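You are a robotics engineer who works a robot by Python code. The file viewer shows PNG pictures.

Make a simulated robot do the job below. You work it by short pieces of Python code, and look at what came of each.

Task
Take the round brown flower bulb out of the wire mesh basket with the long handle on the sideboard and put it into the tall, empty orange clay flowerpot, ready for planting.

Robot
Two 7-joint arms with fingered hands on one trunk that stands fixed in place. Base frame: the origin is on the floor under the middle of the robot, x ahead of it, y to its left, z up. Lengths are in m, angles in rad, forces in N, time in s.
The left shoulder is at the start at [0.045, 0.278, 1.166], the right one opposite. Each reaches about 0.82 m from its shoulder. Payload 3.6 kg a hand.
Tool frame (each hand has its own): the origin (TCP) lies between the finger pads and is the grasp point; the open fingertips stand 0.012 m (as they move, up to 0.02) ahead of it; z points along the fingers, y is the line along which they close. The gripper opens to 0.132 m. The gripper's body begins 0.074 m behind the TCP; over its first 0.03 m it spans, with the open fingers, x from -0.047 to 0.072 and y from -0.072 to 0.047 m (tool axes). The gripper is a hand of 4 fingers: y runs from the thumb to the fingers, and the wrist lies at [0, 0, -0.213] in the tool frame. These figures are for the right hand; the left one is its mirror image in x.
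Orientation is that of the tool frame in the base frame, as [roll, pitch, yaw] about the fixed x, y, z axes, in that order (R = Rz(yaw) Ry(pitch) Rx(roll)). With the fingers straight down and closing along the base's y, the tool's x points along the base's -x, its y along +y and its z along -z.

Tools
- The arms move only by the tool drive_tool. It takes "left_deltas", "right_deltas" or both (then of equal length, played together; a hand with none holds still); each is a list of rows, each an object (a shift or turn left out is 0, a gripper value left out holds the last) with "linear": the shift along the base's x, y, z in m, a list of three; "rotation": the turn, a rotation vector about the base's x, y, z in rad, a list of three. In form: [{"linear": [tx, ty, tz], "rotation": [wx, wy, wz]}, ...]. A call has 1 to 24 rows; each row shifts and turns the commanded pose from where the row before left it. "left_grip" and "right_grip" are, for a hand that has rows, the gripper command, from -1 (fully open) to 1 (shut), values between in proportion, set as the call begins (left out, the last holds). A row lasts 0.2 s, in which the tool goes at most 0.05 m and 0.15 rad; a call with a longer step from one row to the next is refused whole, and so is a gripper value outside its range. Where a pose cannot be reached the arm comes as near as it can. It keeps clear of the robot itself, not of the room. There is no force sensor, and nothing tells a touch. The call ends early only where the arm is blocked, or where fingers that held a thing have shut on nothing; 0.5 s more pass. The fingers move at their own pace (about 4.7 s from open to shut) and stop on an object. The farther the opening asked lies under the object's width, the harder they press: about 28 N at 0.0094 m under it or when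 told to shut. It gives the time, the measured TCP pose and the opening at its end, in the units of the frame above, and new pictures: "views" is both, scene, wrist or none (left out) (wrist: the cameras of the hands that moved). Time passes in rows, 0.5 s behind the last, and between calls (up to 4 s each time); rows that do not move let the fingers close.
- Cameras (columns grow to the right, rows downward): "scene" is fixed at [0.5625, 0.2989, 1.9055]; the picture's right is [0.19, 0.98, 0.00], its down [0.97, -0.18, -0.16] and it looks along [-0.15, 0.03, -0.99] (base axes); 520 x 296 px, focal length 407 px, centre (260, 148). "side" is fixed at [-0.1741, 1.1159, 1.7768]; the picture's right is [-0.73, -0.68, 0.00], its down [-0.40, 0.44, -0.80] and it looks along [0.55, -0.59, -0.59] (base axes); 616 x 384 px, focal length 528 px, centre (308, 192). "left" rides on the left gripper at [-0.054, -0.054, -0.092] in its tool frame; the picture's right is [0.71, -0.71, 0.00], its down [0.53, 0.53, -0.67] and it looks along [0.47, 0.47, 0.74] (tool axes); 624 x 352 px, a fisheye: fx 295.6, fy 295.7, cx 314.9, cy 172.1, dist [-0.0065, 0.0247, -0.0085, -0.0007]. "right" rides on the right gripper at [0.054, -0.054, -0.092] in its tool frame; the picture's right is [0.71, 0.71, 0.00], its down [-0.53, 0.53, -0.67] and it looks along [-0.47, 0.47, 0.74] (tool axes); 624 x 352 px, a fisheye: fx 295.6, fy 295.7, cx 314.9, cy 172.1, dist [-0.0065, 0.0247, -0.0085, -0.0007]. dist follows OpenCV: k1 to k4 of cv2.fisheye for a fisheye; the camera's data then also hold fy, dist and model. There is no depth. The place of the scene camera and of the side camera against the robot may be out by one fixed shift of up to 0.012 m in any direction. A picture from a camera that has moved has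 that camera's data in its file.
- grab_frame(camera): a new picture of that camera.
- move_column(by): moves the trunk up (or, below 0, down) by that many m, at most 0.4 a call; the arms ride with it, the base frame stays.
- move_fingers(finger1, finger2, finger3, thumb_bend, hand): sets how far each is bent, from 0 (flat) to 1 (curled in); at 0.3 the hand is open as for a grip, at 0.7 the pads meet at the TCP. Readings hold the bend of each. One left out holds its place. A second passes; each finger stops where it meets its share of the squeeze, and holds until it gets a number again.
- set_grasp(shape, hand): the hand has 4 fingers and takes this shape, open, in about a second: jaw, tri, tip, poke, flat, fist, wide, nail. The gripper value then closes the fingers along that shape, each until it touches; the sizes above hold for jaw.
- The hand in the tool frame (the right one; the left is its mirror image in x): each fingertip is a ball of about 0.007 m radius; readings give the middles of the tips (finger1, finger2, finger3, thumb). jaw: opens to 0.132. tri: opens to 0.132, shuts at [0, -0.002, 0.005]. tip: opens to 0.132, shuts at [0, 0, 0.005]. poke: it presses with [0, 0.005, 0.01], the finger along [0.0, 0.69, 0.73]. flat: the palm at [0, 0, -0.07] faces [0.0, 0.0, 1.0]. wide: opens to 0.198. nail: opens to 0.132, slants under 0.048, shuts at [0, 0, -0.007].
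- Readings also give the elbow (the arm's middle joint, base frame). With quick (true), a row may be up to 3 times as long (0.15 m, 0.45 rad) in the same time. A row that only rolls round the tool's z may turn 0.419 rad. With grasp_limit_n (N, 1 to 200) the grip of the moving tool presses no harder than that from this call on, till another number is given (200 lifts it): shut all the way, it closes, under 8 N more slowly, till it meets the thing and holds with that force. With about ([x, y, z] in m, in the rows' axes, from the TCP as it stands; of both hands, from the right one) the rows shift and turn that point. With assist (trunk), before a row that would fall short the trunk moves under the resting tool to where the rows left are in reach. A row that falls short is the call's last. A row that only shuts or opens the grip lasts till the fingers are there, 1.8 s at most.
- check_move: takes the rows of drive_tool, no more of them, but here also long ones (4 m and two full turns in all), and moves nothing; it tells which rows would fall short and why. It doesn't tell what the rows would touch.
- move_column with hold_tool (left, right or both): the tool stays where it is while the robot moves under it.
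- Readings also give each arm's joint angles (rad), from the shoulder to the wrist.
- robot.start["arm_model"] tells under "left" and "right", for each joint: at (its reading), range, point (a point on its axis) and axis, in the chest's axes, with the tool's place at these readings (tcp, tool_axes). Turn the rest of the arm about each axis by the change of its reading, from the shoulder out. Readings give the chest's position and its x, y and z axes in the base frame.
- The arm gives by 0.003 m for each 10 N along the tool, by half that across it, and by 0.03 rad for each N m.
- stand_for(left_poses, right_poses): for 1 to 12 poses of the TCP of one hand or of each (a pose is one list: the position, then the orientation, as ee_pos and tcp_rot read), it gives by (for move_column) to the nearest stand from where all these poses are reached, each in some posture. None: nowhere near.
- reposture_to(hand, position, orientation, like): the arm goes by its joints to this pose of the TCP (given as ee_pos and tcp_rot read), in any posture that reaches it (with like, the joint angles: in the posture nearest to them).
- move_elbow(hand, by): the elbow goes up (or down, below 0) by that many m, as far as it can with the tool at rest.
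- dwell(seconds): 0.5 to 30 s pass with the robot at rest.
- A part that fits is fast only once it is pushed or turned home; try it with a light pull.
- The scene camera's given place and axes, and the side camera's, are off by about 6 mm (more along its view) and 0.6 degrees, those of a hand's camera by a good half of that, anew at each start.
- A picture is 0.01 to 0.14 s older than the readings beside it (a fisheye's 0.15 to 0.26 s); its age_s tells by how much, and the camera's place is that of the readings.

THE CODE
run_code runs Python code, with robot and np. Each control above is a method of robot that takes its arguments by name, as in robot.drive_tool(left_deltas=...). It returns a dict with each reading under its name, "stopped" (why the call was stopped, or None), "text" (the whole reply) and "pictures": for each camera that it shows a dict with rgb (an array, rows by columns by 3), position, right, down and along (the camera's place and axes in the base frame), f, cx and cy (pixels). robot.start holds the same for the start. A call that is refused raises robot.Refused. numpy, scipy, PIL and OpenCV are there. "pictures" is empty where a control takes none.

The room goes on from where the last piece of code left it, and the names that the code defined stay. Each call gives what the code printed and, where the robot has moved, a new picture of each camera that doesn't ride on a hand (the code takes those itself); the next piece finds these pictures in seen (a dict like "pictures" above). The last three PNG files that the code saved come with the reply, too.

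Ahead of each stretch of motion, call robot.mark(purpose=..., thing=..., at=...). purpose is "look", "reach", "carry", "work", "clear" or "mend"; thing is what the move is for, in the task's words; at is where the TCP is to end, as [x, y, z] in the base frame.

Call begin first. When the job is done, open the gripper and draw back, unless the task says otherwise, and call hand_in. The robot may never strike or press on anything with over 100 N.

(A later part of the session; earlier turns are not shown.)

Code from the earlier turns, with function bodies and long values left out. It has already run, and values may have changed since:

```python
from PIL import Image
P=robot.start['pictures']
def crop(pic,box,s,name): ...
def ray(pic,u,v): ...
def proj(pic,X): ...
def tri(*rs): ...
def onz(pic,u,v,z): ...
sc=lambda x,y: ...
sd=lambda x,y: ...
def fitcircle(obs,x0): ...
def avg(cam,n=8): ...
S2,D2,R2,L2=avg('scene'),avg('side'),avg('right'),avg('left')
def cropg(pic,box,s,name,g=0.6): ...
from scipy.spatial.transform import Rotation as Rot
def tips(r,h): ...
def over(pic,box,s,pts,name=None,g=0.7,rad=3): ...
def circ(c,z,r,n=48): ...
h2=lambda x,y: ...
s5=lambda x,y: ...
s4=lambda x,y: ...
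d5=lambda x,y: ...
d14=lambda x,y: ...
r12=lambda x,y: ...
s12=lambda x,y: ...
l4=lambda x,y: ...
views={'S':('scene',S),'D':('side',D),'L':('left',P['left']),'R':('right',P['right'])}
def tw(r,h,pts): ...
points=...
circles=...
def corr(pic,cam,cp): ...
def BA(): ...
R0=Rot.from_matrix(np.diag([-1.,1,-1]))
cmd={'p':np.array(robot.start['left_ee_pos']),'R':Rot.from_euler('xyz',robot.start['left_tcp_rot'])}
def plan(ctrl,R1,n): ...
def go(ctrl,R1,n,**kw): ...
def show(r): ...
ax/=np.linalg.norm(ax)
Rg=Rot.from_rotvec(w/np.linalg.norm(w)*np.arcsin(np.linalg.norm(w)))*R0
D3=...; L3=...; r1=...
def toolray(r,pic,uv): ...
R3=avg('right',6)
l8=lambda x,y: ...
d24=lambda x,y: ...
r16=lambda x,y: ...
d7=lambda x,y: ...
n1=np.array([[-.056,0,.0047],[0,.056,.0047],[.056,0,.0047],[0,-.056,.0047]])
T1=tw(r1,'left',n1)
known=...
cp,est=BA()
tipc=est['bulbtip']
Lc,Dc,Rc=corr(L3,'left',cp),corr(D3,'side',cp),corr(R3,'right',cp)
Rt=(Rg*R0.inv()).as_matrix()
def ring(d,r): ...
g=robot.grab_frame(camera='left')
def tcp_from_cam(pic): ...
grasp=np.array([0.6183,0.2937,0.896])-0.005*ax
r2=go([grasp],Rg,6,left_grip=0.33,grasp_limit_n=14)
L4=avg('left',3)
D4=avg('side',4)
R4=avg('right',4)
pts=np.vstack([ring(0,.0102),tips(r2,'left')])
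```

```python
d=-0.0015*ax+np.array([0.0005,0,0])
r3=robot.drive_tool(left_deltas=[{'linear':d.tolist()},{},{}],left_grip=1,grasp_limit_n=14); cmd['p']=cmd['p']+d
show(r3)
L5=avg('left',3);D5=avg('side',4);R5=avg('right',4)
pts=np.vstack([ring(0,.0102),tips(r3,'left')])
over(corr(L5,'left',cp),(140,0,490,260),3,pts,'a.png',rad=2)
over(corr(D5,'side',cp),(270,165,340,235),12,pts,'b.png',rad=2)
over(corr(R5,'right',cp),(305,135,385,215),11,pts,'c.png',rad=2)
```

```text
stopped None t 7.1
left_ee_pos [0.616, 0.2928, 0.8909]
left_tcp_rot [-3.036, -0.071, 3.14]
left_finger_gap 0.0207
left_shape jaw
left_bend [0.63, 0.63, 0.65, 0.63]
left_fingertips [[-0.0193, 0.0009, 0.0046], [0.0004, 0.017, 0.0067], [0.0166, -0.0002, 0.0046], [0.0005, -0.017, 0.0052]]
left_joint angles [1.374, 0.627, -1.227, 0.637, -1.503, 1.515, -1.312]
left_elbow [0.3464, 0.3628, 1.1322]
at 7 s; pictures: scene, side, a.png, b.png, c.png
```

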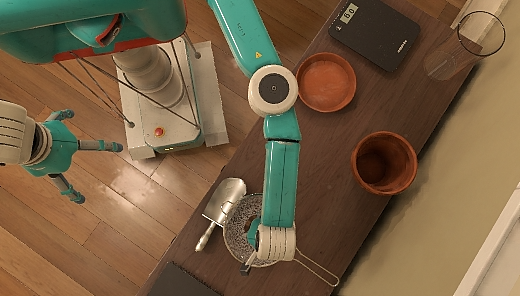

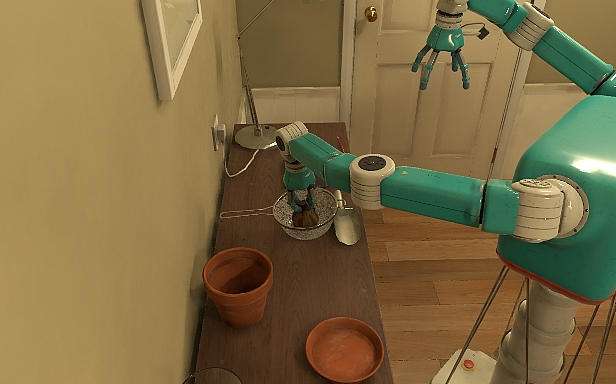

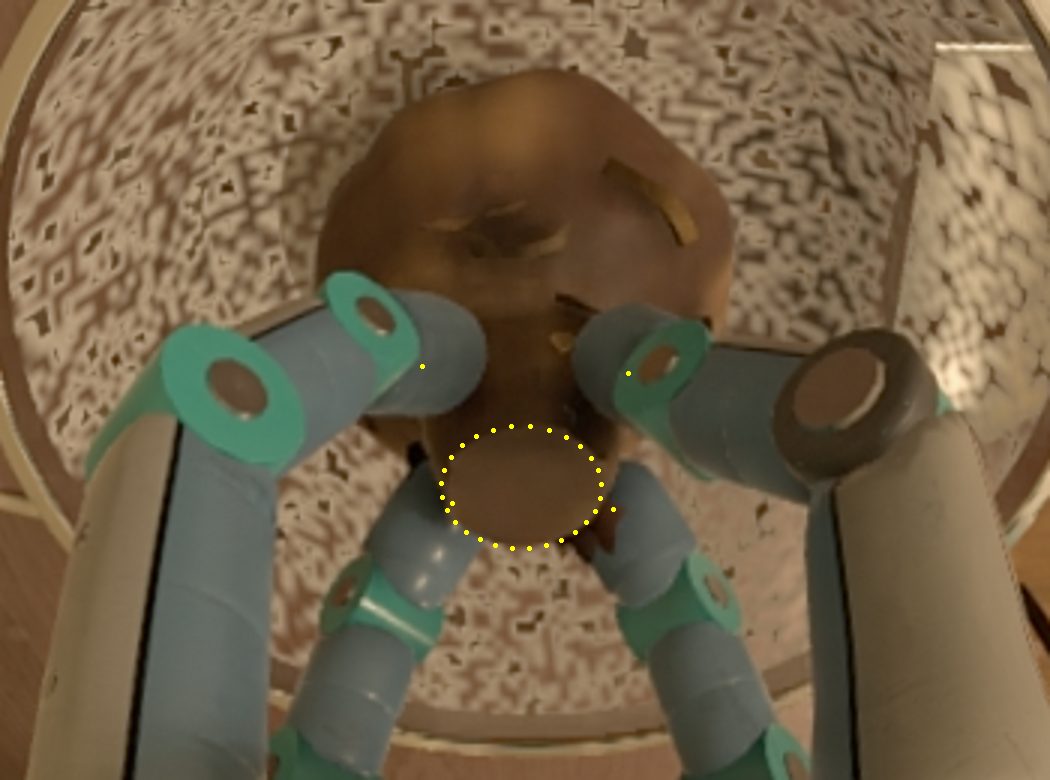

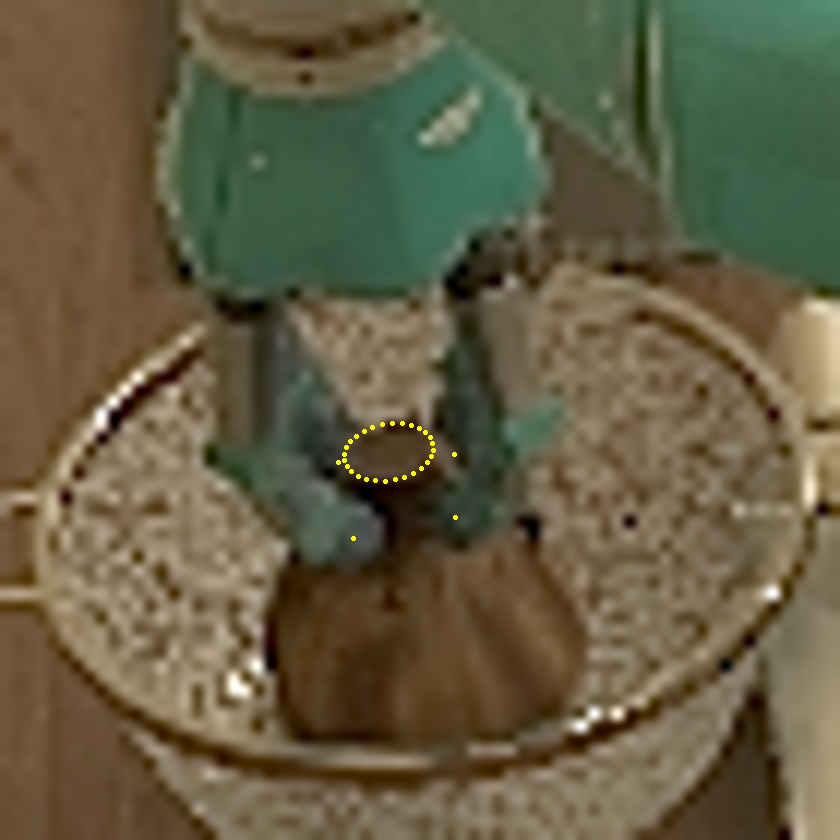

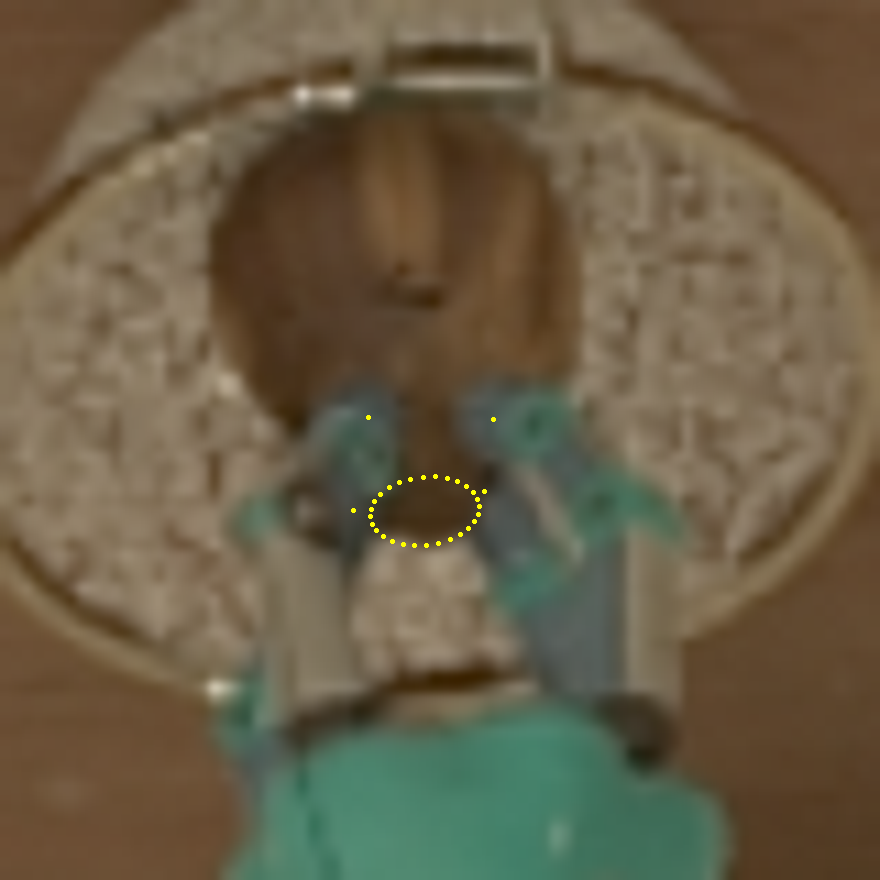

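```python
pot=np.array([0.5125,0.6114])
robot.mark(purpose='carry',thing='round brown flower bulb',at=[0.5125,0.6114,0.90])
Rmid=Rot.from_rotvec((R0*Rg.inv()).as_rotvec()*0.3)*Rg
r4=go([cmd['p']+[-0.001,-0.001,0.05]],Rmid,5)
L6=avg('left',3);D6=avg('side',4)
cropg(L6,(140,0,490,260),3,'a.png',0.7)
cropg(D6,(270,155,340,235),11,'b.png',0.7)
```

```text
stopped None t 8.6
left_ee_pos [0.6143, 0.2912, 0.9422]
left_tcp_rot [-3.067, -0.049, 3.139]
left_finger_gap 0.0187
left_shape jaw
left_bend [0.64, 0.64, 0.65, 0.64]
left_fingertips [[-0.0172, 0.0, 0.006], [-0.0007, 0.0163, 0.0052], [0.0145, -0.0006, 0.005], [0.0005, -0.0156, 0.0051]]
left_joint angles [1.438, 0.696, -1.227, 0.761, -1.506, 1.574, -1.229]
left_elbow [0.3444, 0.3774, 1.1607]
at 9 s; pictures: scene, side, a.png, b.png
```

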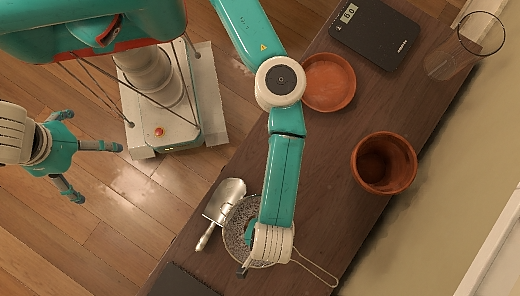

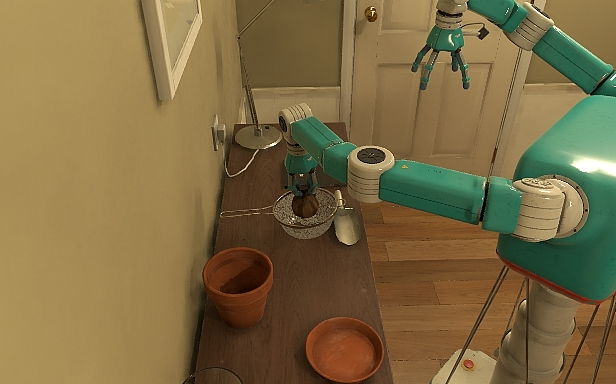

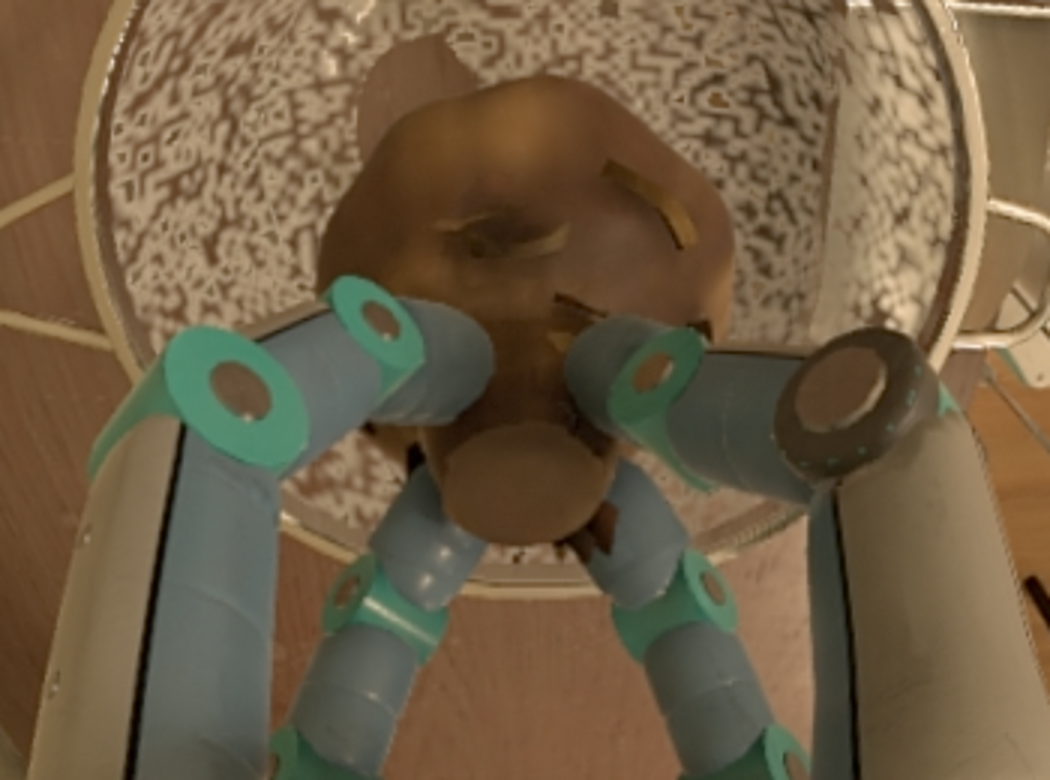

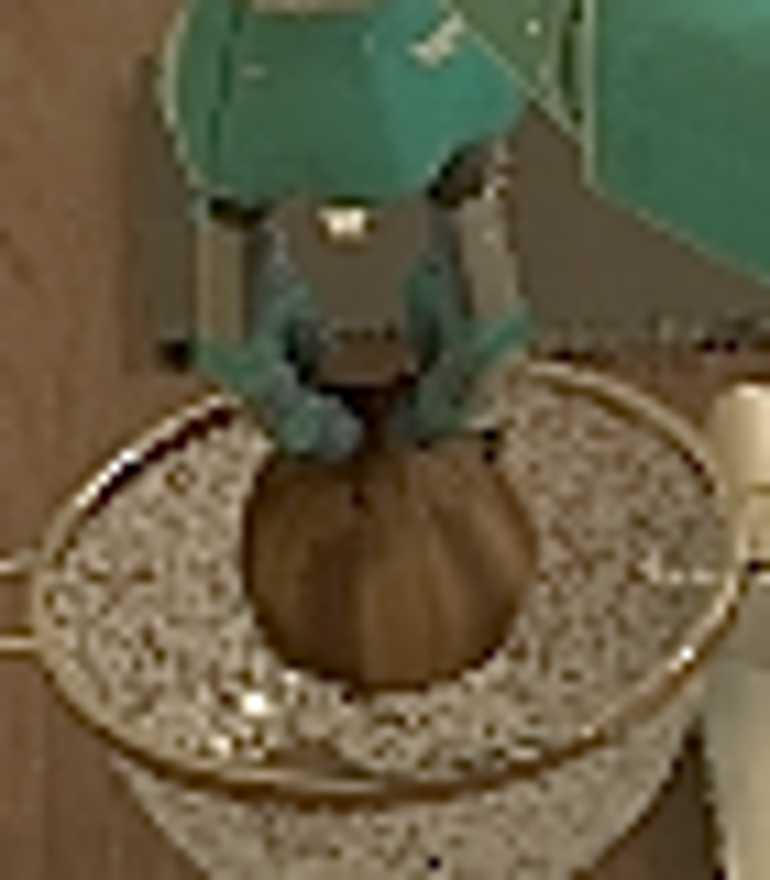

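```python
end=np.r_[pot+[0.0015,0.001],1.04]
ctrl=[cmd['p']+[0,0,0.13],[0.59,0.38,1.07],end+[0,-0.01,0.06],end]
rows,Q=plan(ctrl,R0,16)
for q in Q: print(q,round(np.linalg.norm(q[:2]-[.6136,.288]),3),round(np.linalg.norm(q[:2]-pot),3),round(q[2]-0.088,3))
chk=robot.check_move(left_deltas=rows+[{'linear':[0,0,-0.14]}])['text'];print(chk)
if chk.startswith('every row'):
    r5=go(ctrl,R0,16)
    L7=avg('left',3);D7=avg('side',4);S7=avg('scene',4);R7=avg('right',4)
    print(tcp_from_cam(L7)[0],cmd['p'])
    pts=np.vstack([circ(pot,.941,.0696),circ(pot,.812,.041),tips(r5,'left')])
    over(corr(L7,'left',cp),(0,0,624,352),2,pts,'a.png',rad=2)
    over(corr(D7,'side',cp),(180,190,300,335),7,pts,'b.png',rad=1)
```

```text
[0.6174 0.292  0.9396] 0.005 0.336 0.852
[0.6173 0.2922 0.9486] 0.006 0.336 0.861
[0.6169 0.2934 0.9645] 0.006 0.335 0.877
[0.6155 0.2979 0.9859] 0.01 0.33 0.898
[0.612  0.3089 1.01  ] 0.021 0.318 0.922
[0.6054 0.3291 1.0321] 0.042 0.297 0.944
[0.5964 0.357  1.0487] 0.071 0.268 0.961
[0.5858 0.3892 1.06  ] 0.105 0.234 0.972
[0.5746 0.4233 1.0675] 0.141 0.198 0.979
[0.5632 0.4579 1.072 ] 0.177 0.162 0.984
[0.552  0.4918 1.0741] 0.213 0.126 0.986
[0.5415 0.5239 1.0739] 0.247 0.092 0.986
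[0.532  0.553  1.0715] 0.277 0.062 0.983
[0.5239 0.5781 1.0665] 0.304 0.035 0.979
[0.5179 0.5976 1.0587] 0.324 0.015 0.971
[0.5146 0.6091 1.0483] 0.336 0.003 0.96
[0.514  0.6124 1.04  ] 0.339 0.002 0.952
every row is in reach
left fingertips at the last pose, as now bent (base frame): [[0.529, 0.612, 0.896], [0.512, 0.628, 0.896], [0.497, 0.612, 0.896], [0.512, 0.597, 0.896]]
stopped None t 12.3
left_ee_pos [0.5122, 0.6123, 1.0438]
left_tcp_rot [3.14, -0.008, 3.14]
left_finger_gap 0.0184
left_shape jaw
left_bend [0.64, 0.64, 0.65, 0.65]
left_fingertips [[-0.0172, 0.0, 0.006], [-0.0007, 0.0163, 0.0052], [0.0145, -0.0006, 0.005], [0.0005, -0.0156, 0.0051]]
left_joint angles [1.408, 1.285, -1.199, 0.737, -1.51, 1.719, -1.81]
left_elbow [0.2421, 0.5174, 1.215]
[0.512  0.6126 1.0438] [0.514  0.6124 1.04  ]
at 12 s; pictures: scene, side, a.png, b.png
```

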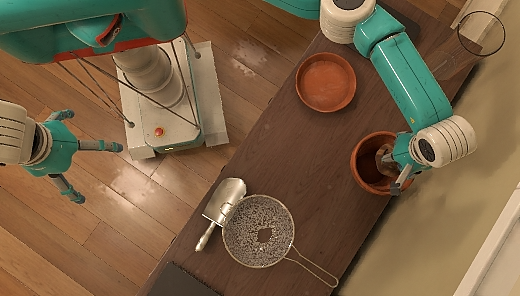

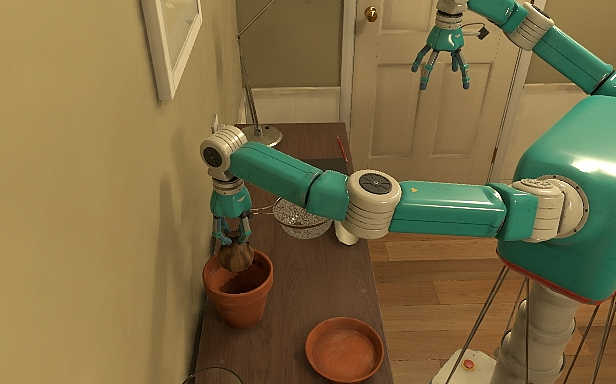

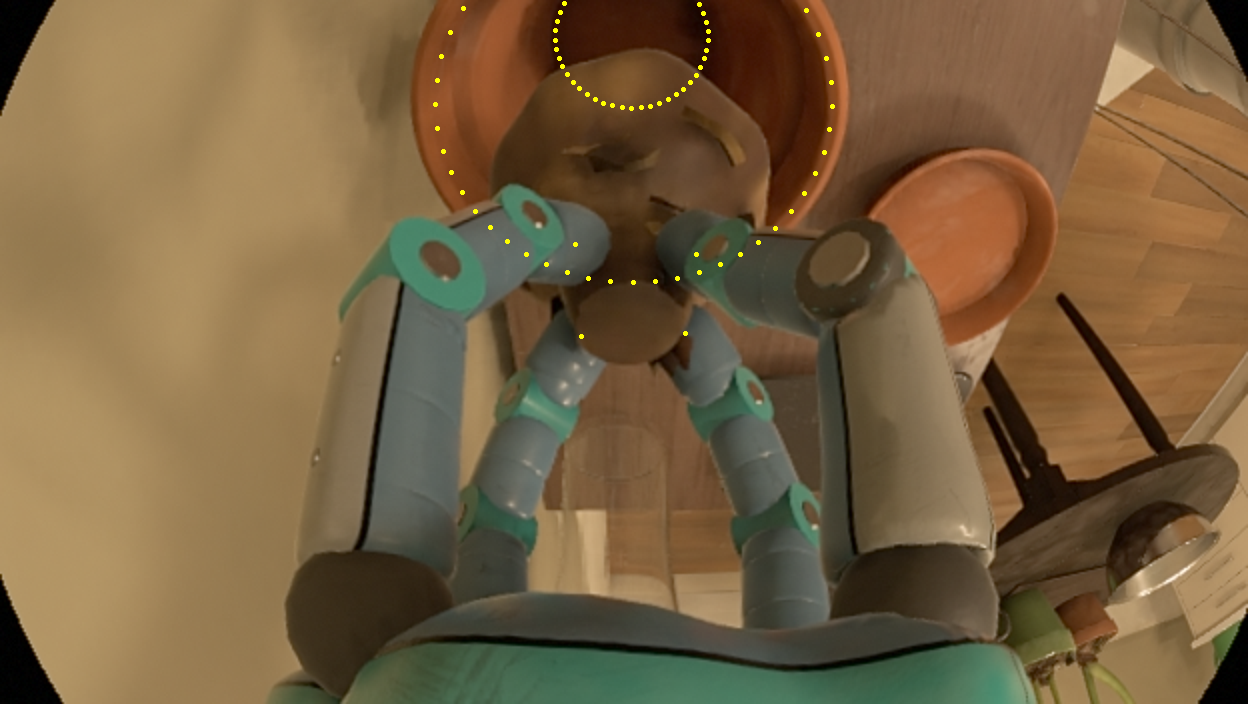

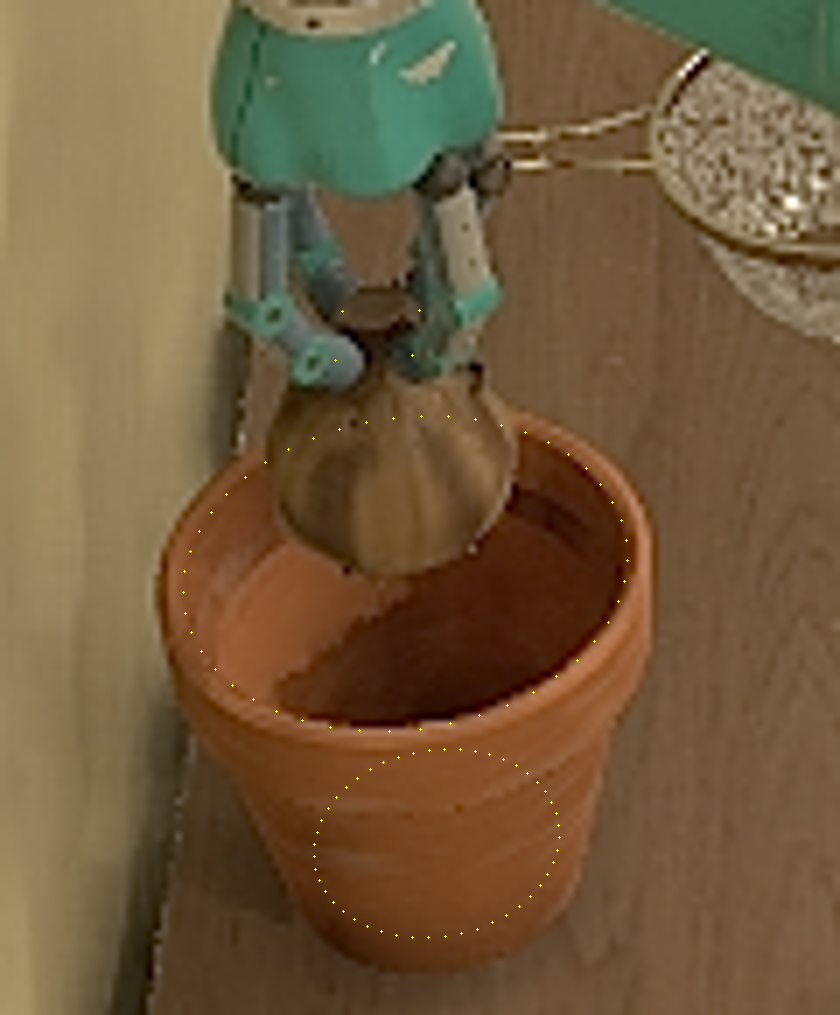

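```python
Sc=corr(S2,'scene',cp)
for z in [.806,.81,.814,.818]: print(z,onz(Sc,*s12(365,578),z))
low=np.array([0.5150,0.6122,0.899])
r6=go([low],R0,10)
L8=avg('left',3);D8=avg('side',4);S8=avg('scene',4)
print(tcp_from_cam(L8)[0],cmd['p'])
cropg(L8,(0,0,624,352),2,'a.png',0.6)
over(corr(D8,'side',cp),(180,190,300,335),7,circ(pot,.941,.0696),'b.png',rad=1)
a=cropg(L7,(220,0,410,220),3,None,0.6);b=cropg(L8,(220,0,410,220),3,None,0.5)
im=Image.new('RGB',(1140,660));im.paste(a,(0,0));im.paste(b,(570,0));im.save('c.png')
```

```text
0.806 [0.5126 0.613  0.806 ]
0.81 [0.5128 0.6119 0.81  ]
0.814 [0.513  0.6107 0.814 ]
0.818 [0.5132 0.6096 0.818 ]
stopped None t 14.8
left_ee_pos [0.5128, 0.6133, 0.9003]
left_tcp_rot [-3.139, 0.0, 3.139]
left_finger_gap 0.0183
left_shape jaw
left_bend [0.64, 0.64, 0.65, 0.65]
left_fingertips [[-0.0172, 0.0, 0.006], [-0.0007, 0.0163, 0.0052], [0.0145, -0.0006, 0.005], [0.0005, -0.0156, 0.0051]]
left_joint angles [1.133, 1.225, -1.192, 0.789, -1.466, 1.435, -1.785]
left_elbow [0.241, 0.526, 1.1502]
[0.5128 0.6125 0.9016] [0.515  0.6122 0.899 ]
at 15 s; pictures: scene, side, a.png, b.png, c.png
```

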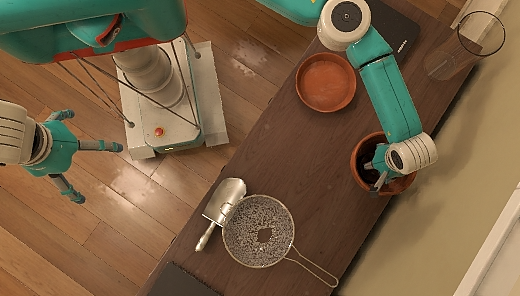

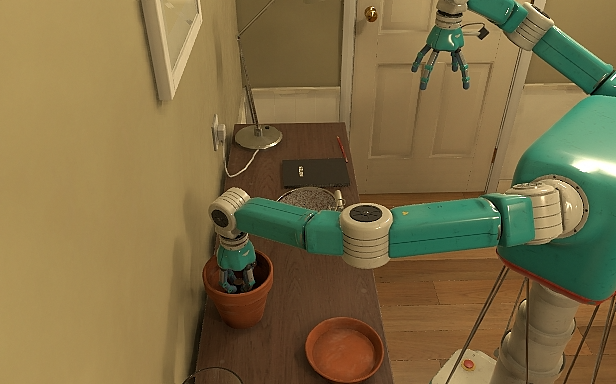

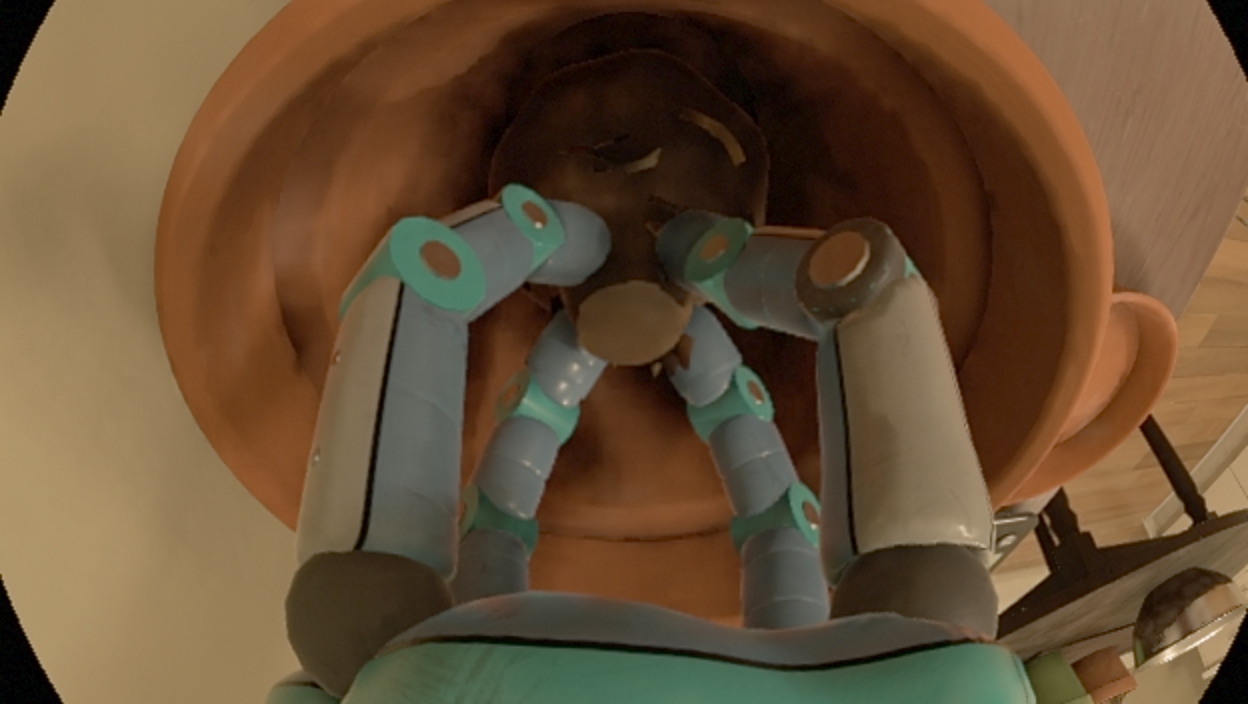

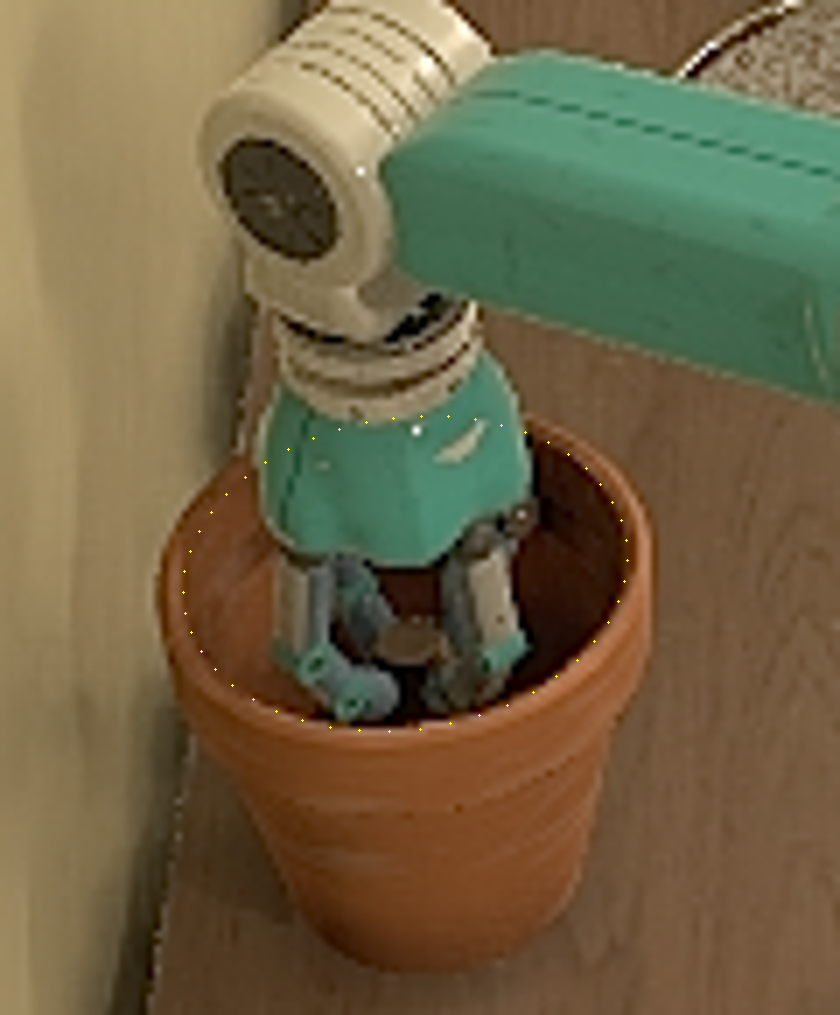

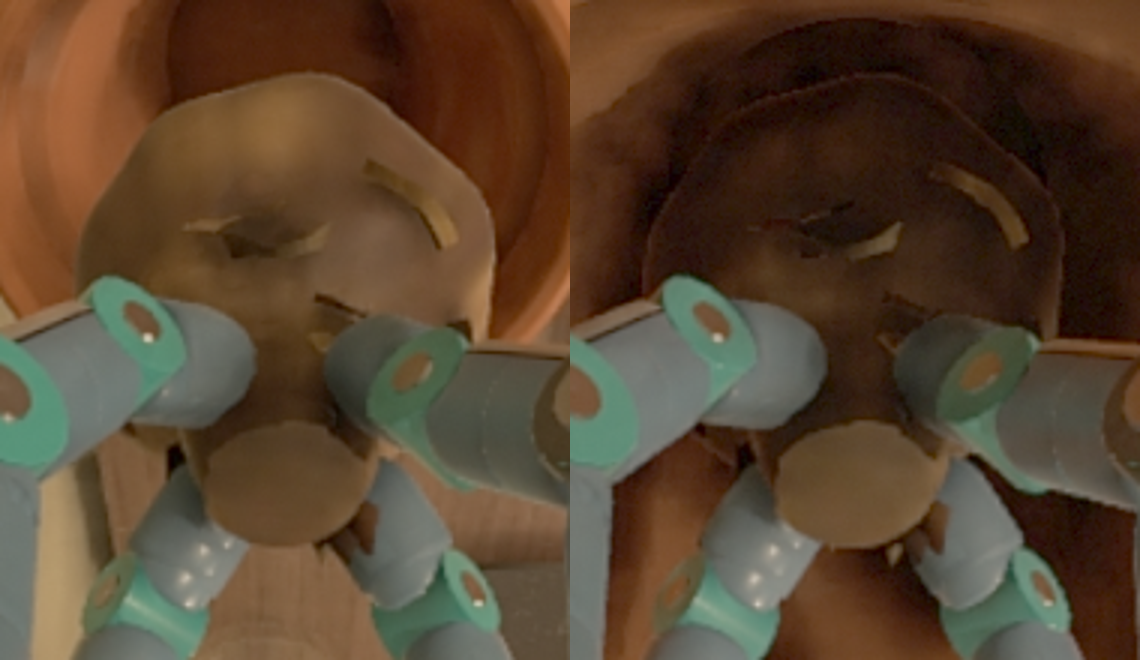

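```python
r7=go([cmd['p']+[0,0,-0.003]],R0,1)
L9=avg('left',3)
robot.mark(purpose='clear',thing='round brown flower bulb',at=[0.46,0.55,1.10])
r8=robot.drive_tool(left_deltas=[{}],left_grip=0.3); show(r8)
L10=avg('left',3)
im=Image.new('RGB',(1530,660))
for i,p in enumerate([L8,L9,L10]): im.paste(cropg(p,(230,0,400,220),3,None,0.5),(510*i,0))
im.save('a.png')
cropg(L10,(0,0,624,352),2,'b.png',0.6)
```

```text
stopped None t 15.5
left_ee_pos [0.5125, 0.6129, 0.8973]
left_tcp_rot [-3.139, -0.001, 3.137]
left_finger_gap 0.0183
left_shape jaw
left_bend [0.64, 0.64, 0.65, 0.65]
left_fingertips [[-0.0172, 0.0, 0.006], [-0.0007, 0.0163, 0.0052], [0.0145, -0.0006, 0.005], [0.0005, -0.0156, 0.0051]]
left_joint angles [1.129, 1.22, -1.192, 0.784, -1.466, 1.429, -1.787]
left_elbow [0.2378, 0.5248, 1.1491]
stopped None t 16.7
left_ee_pos [0.5127, 0.6131, 0.897]
left_tcp_rot [-3.139, 0.0, 3.139]
left_finger_gap 0.0457
left_shape jaw
left_bend [0.56, 0.56, 0.56, 0.56]
left_fingertips [[-0.029, 0.0, 0.0069], [-0.0002, 0.0297, 0.0046], [0.0299, 0.0, 0.0048], [0.0002, -0.0291, 0.0057]]
left_joint angles [1.129, 1.22, -1.192, 0.782, -1.466, 1.429, -1.787]
left_elbow [0.2378, 0.5248, 1.1491]
at 17 s; pictures: scene, side, a.png, b.png
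```

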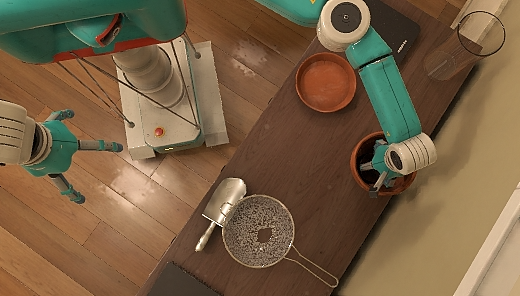

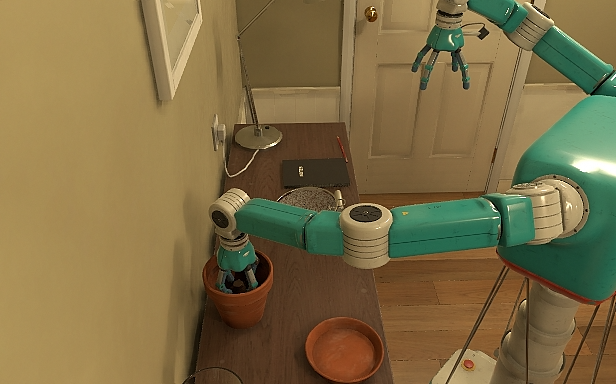

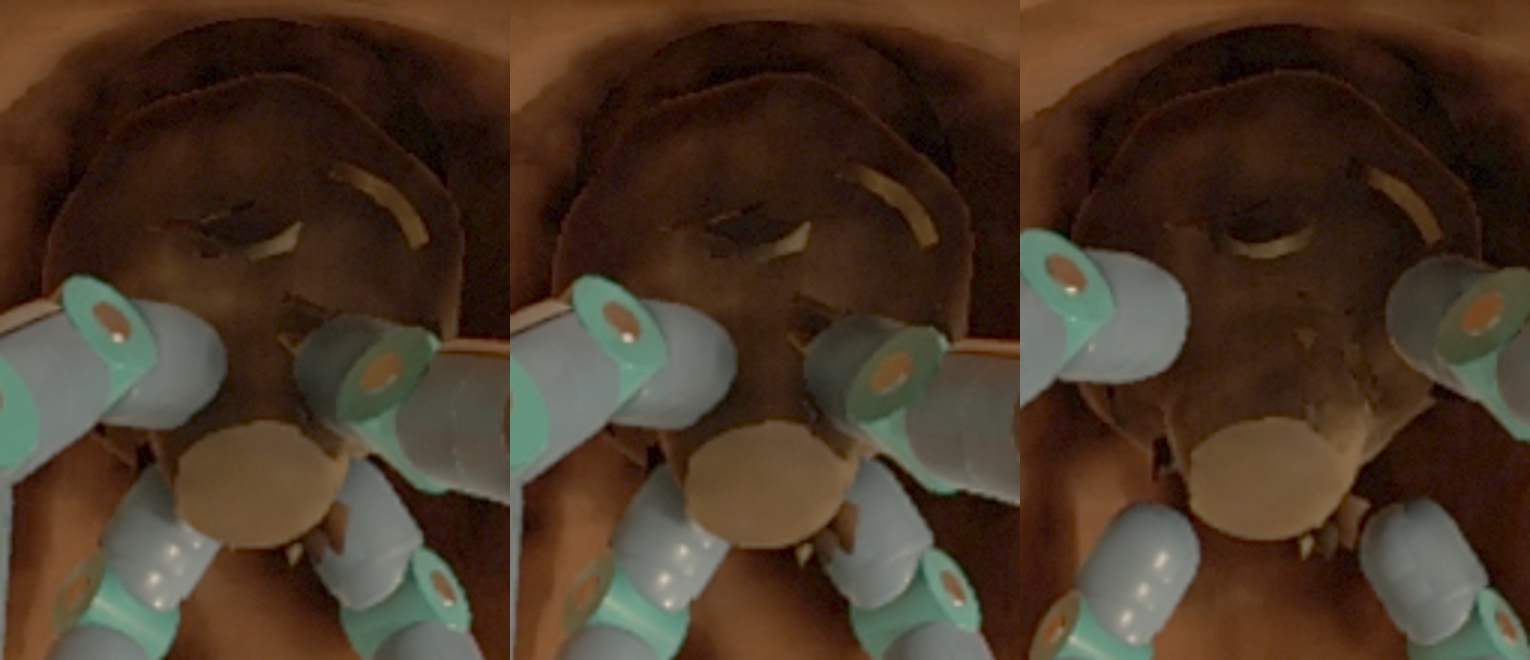

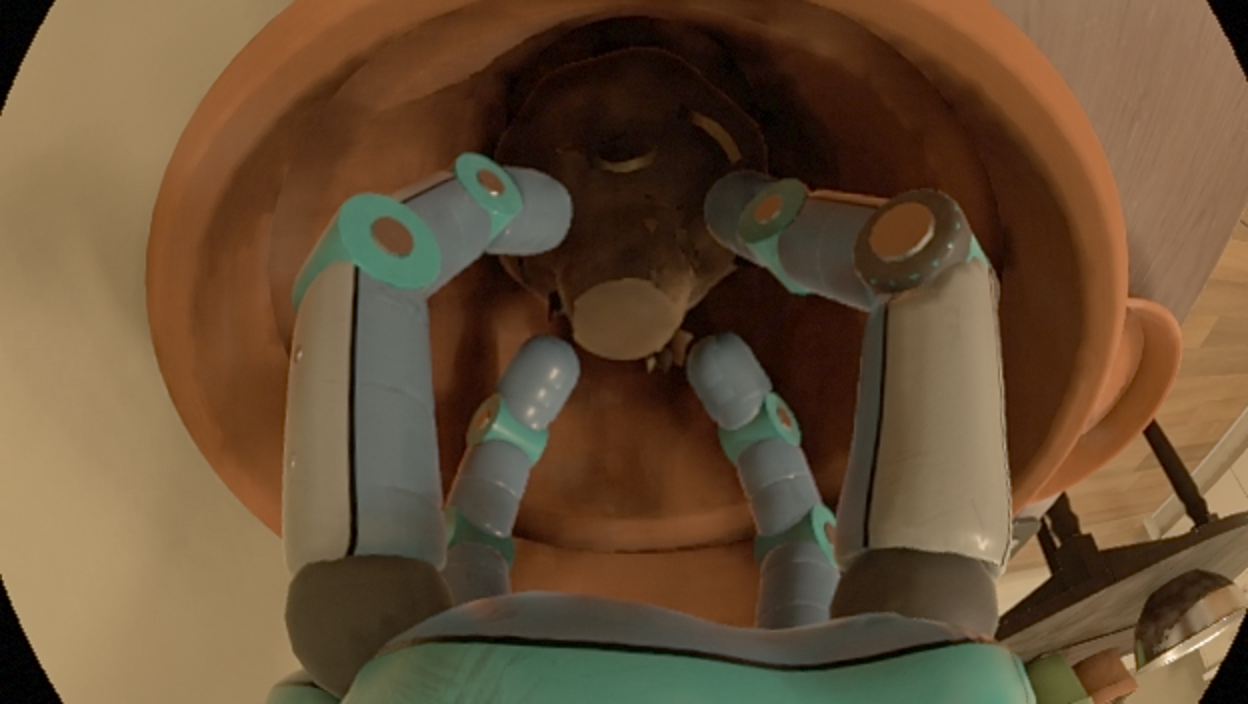

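```python
fin=np.array([0.41,0.51,1.10])
robot.mark(purpose='clear',thing='round brown flower bulb',at=fin.tolist())
up=np.r_[cmd['p'][:2],0.985]
chk=robot.check_move(left_deltas=[{'linear':(up-cmd['p']).tolist()},{'linear':(fin-up).tolist()}])['text'];print(chk)
if chk.startswith('every row'):
    r9=go([up],R0,5)
    L11=avg('left',3)
    if r9['stopped'] is None:
        r10=go([up+[0,0,0.08],fin],R0,8,left_grip=-1)
    S11=avg('scene',6);D11=avg('side',6)
    cropg(L11,(0,0,624,352),2,'a.png',0.6)
    im=Image.new('RGB',(1320,592)); im.paste(cropg(S2,(190,0,520,296),2,None,0.6),(0,0)); im.paste(cropg(S11,(190,0,520,296),2,None,0.6),(660,0)); im.save('b.png')
    cropg(S11,(340,120,430,205),10,'c.png',0.5)
```

```text
every row is in reach
left fingertips at the last pose, as now bent (base frame): [[0.437, 0.51, 1.095], [0.408, 0.54, 1.096], [0.378, 0.51, 1.096], [0.408, 0.481, 1.096]]
stopped None t 18.5
left_ee_pos [0.5119, 0.6125, 0.9873]
left_tcp_rot [-3.141, 0.0, 3.139]
left_finger_gap 0.0459
left_shape jaw
left_bend [0.56, 0.56, 0.56, 0.56]
left_fingertips [[-0.029, 0.0, 0.0069], [-0.0002, 0.0297, 0.0046], [0.0299, 0.0, 0.0048], [0.0002, -0.0291, 0.0057]]
left_joint angles [1.279, 1.29, -1.18, 0.812, -1.485, 1.6, -1.775]
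left_elbow [0.2349, 0.5256, 1.1925]
stopped None t 20.5
left_ee_pos [0.405, 0.5092, 1.1008]
left_tcp_rot [-3.141, 0.0, 3.139]
left_finger_gap 0.1317
left_shape jaw
left_bend [0.3, 0.3, 0.3, 0.3]
left_fingertips [[-0.0716, 0.0002, 0.0055], [0.0006, 0.0732, 0.0047], [0.0731, 0.0007, 0.0054], [-0.0003, -0.0735, 0.0048]]
left_joint angles [1.354, 1.695, -1.058, 1.641, -1.299, 1.765, -1.262]
left_elbow [0.1283, 0.5667, 1.2523]
at 21 s; pictures: scene, side, a.png, b.png, c.png
```

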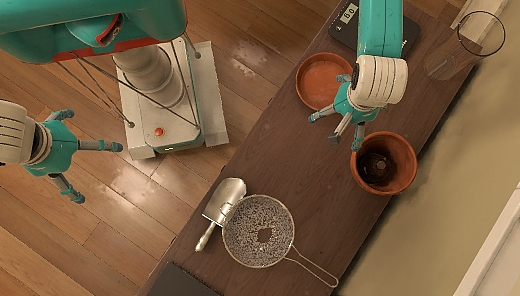

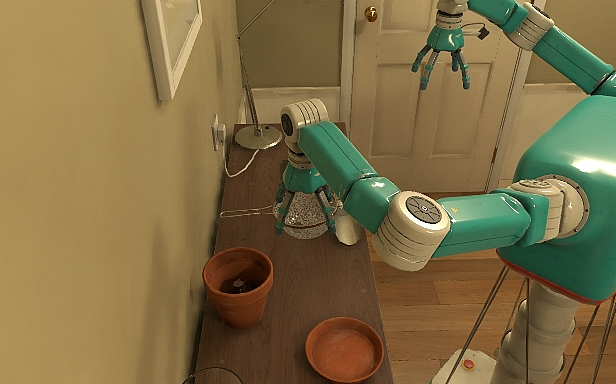

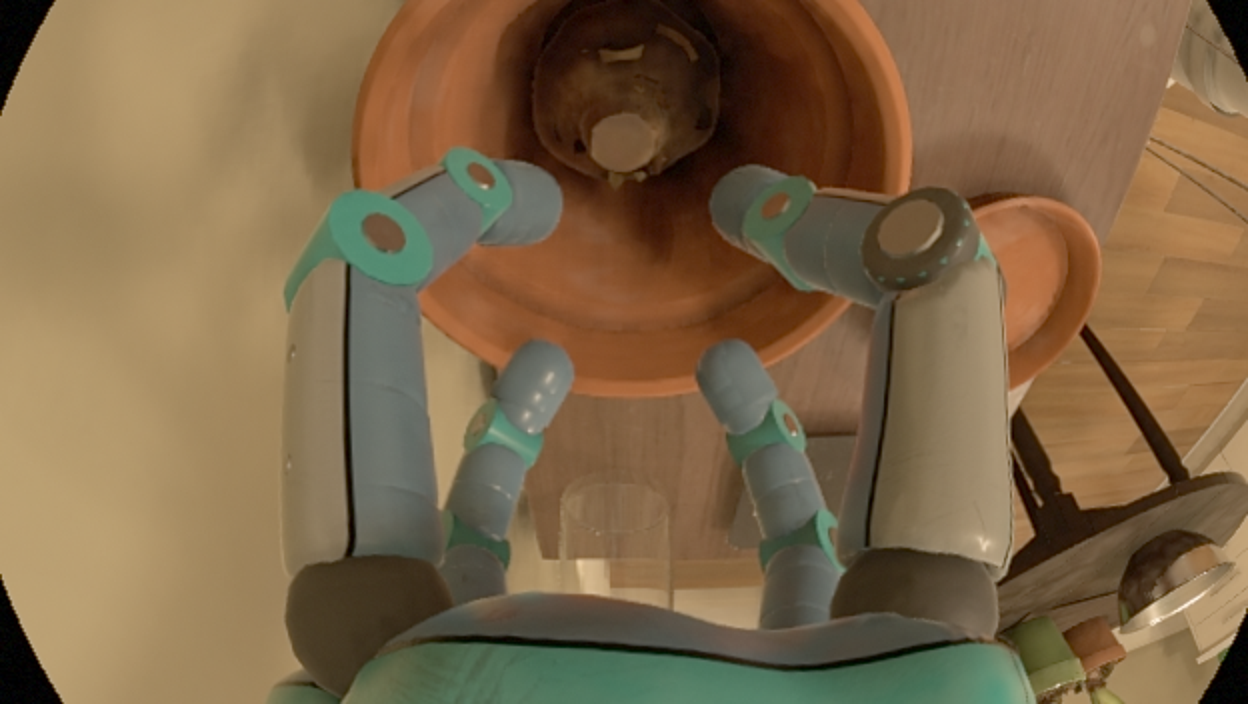

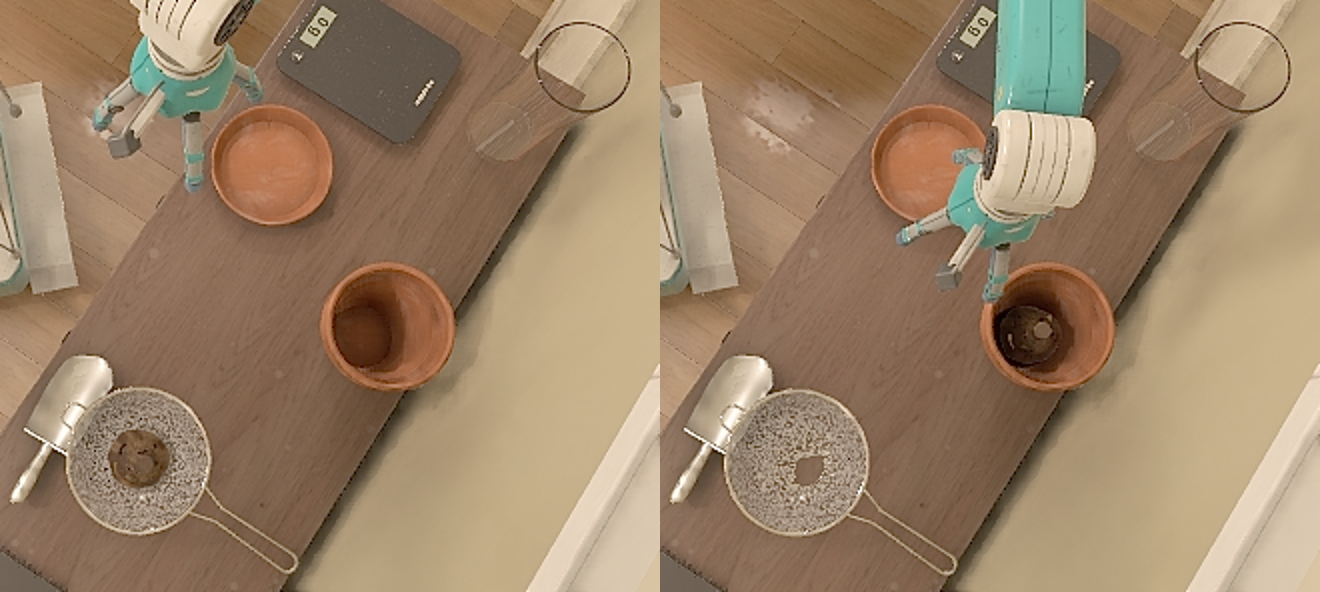

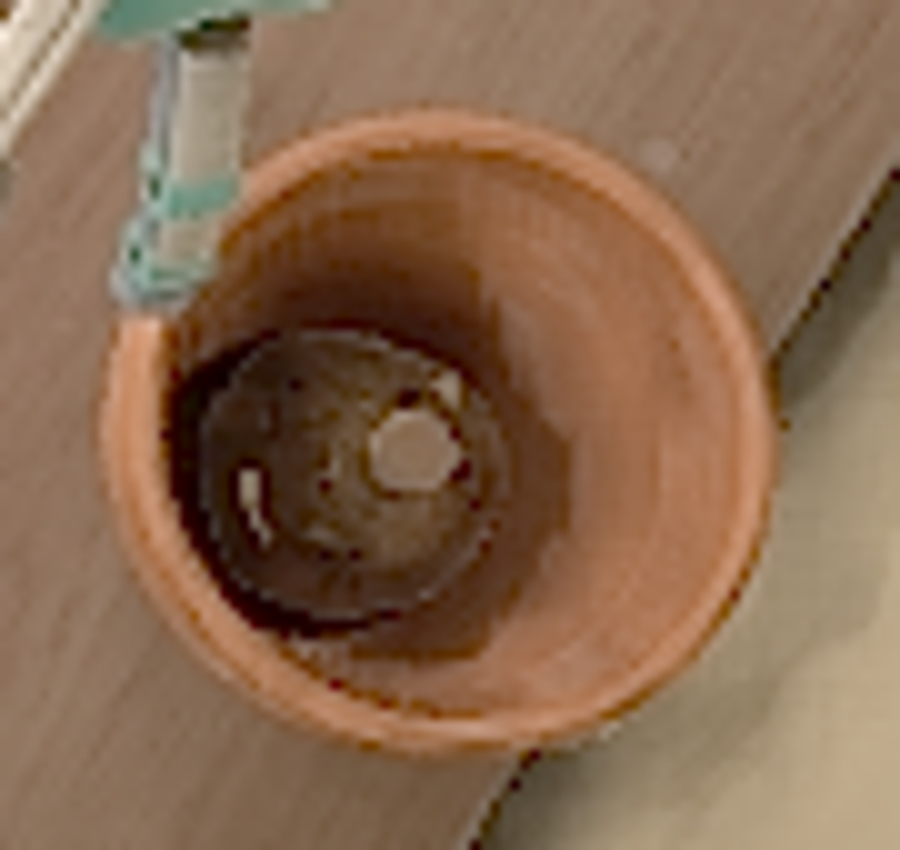

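Request:
hand_in()

```text
Handed in.
```

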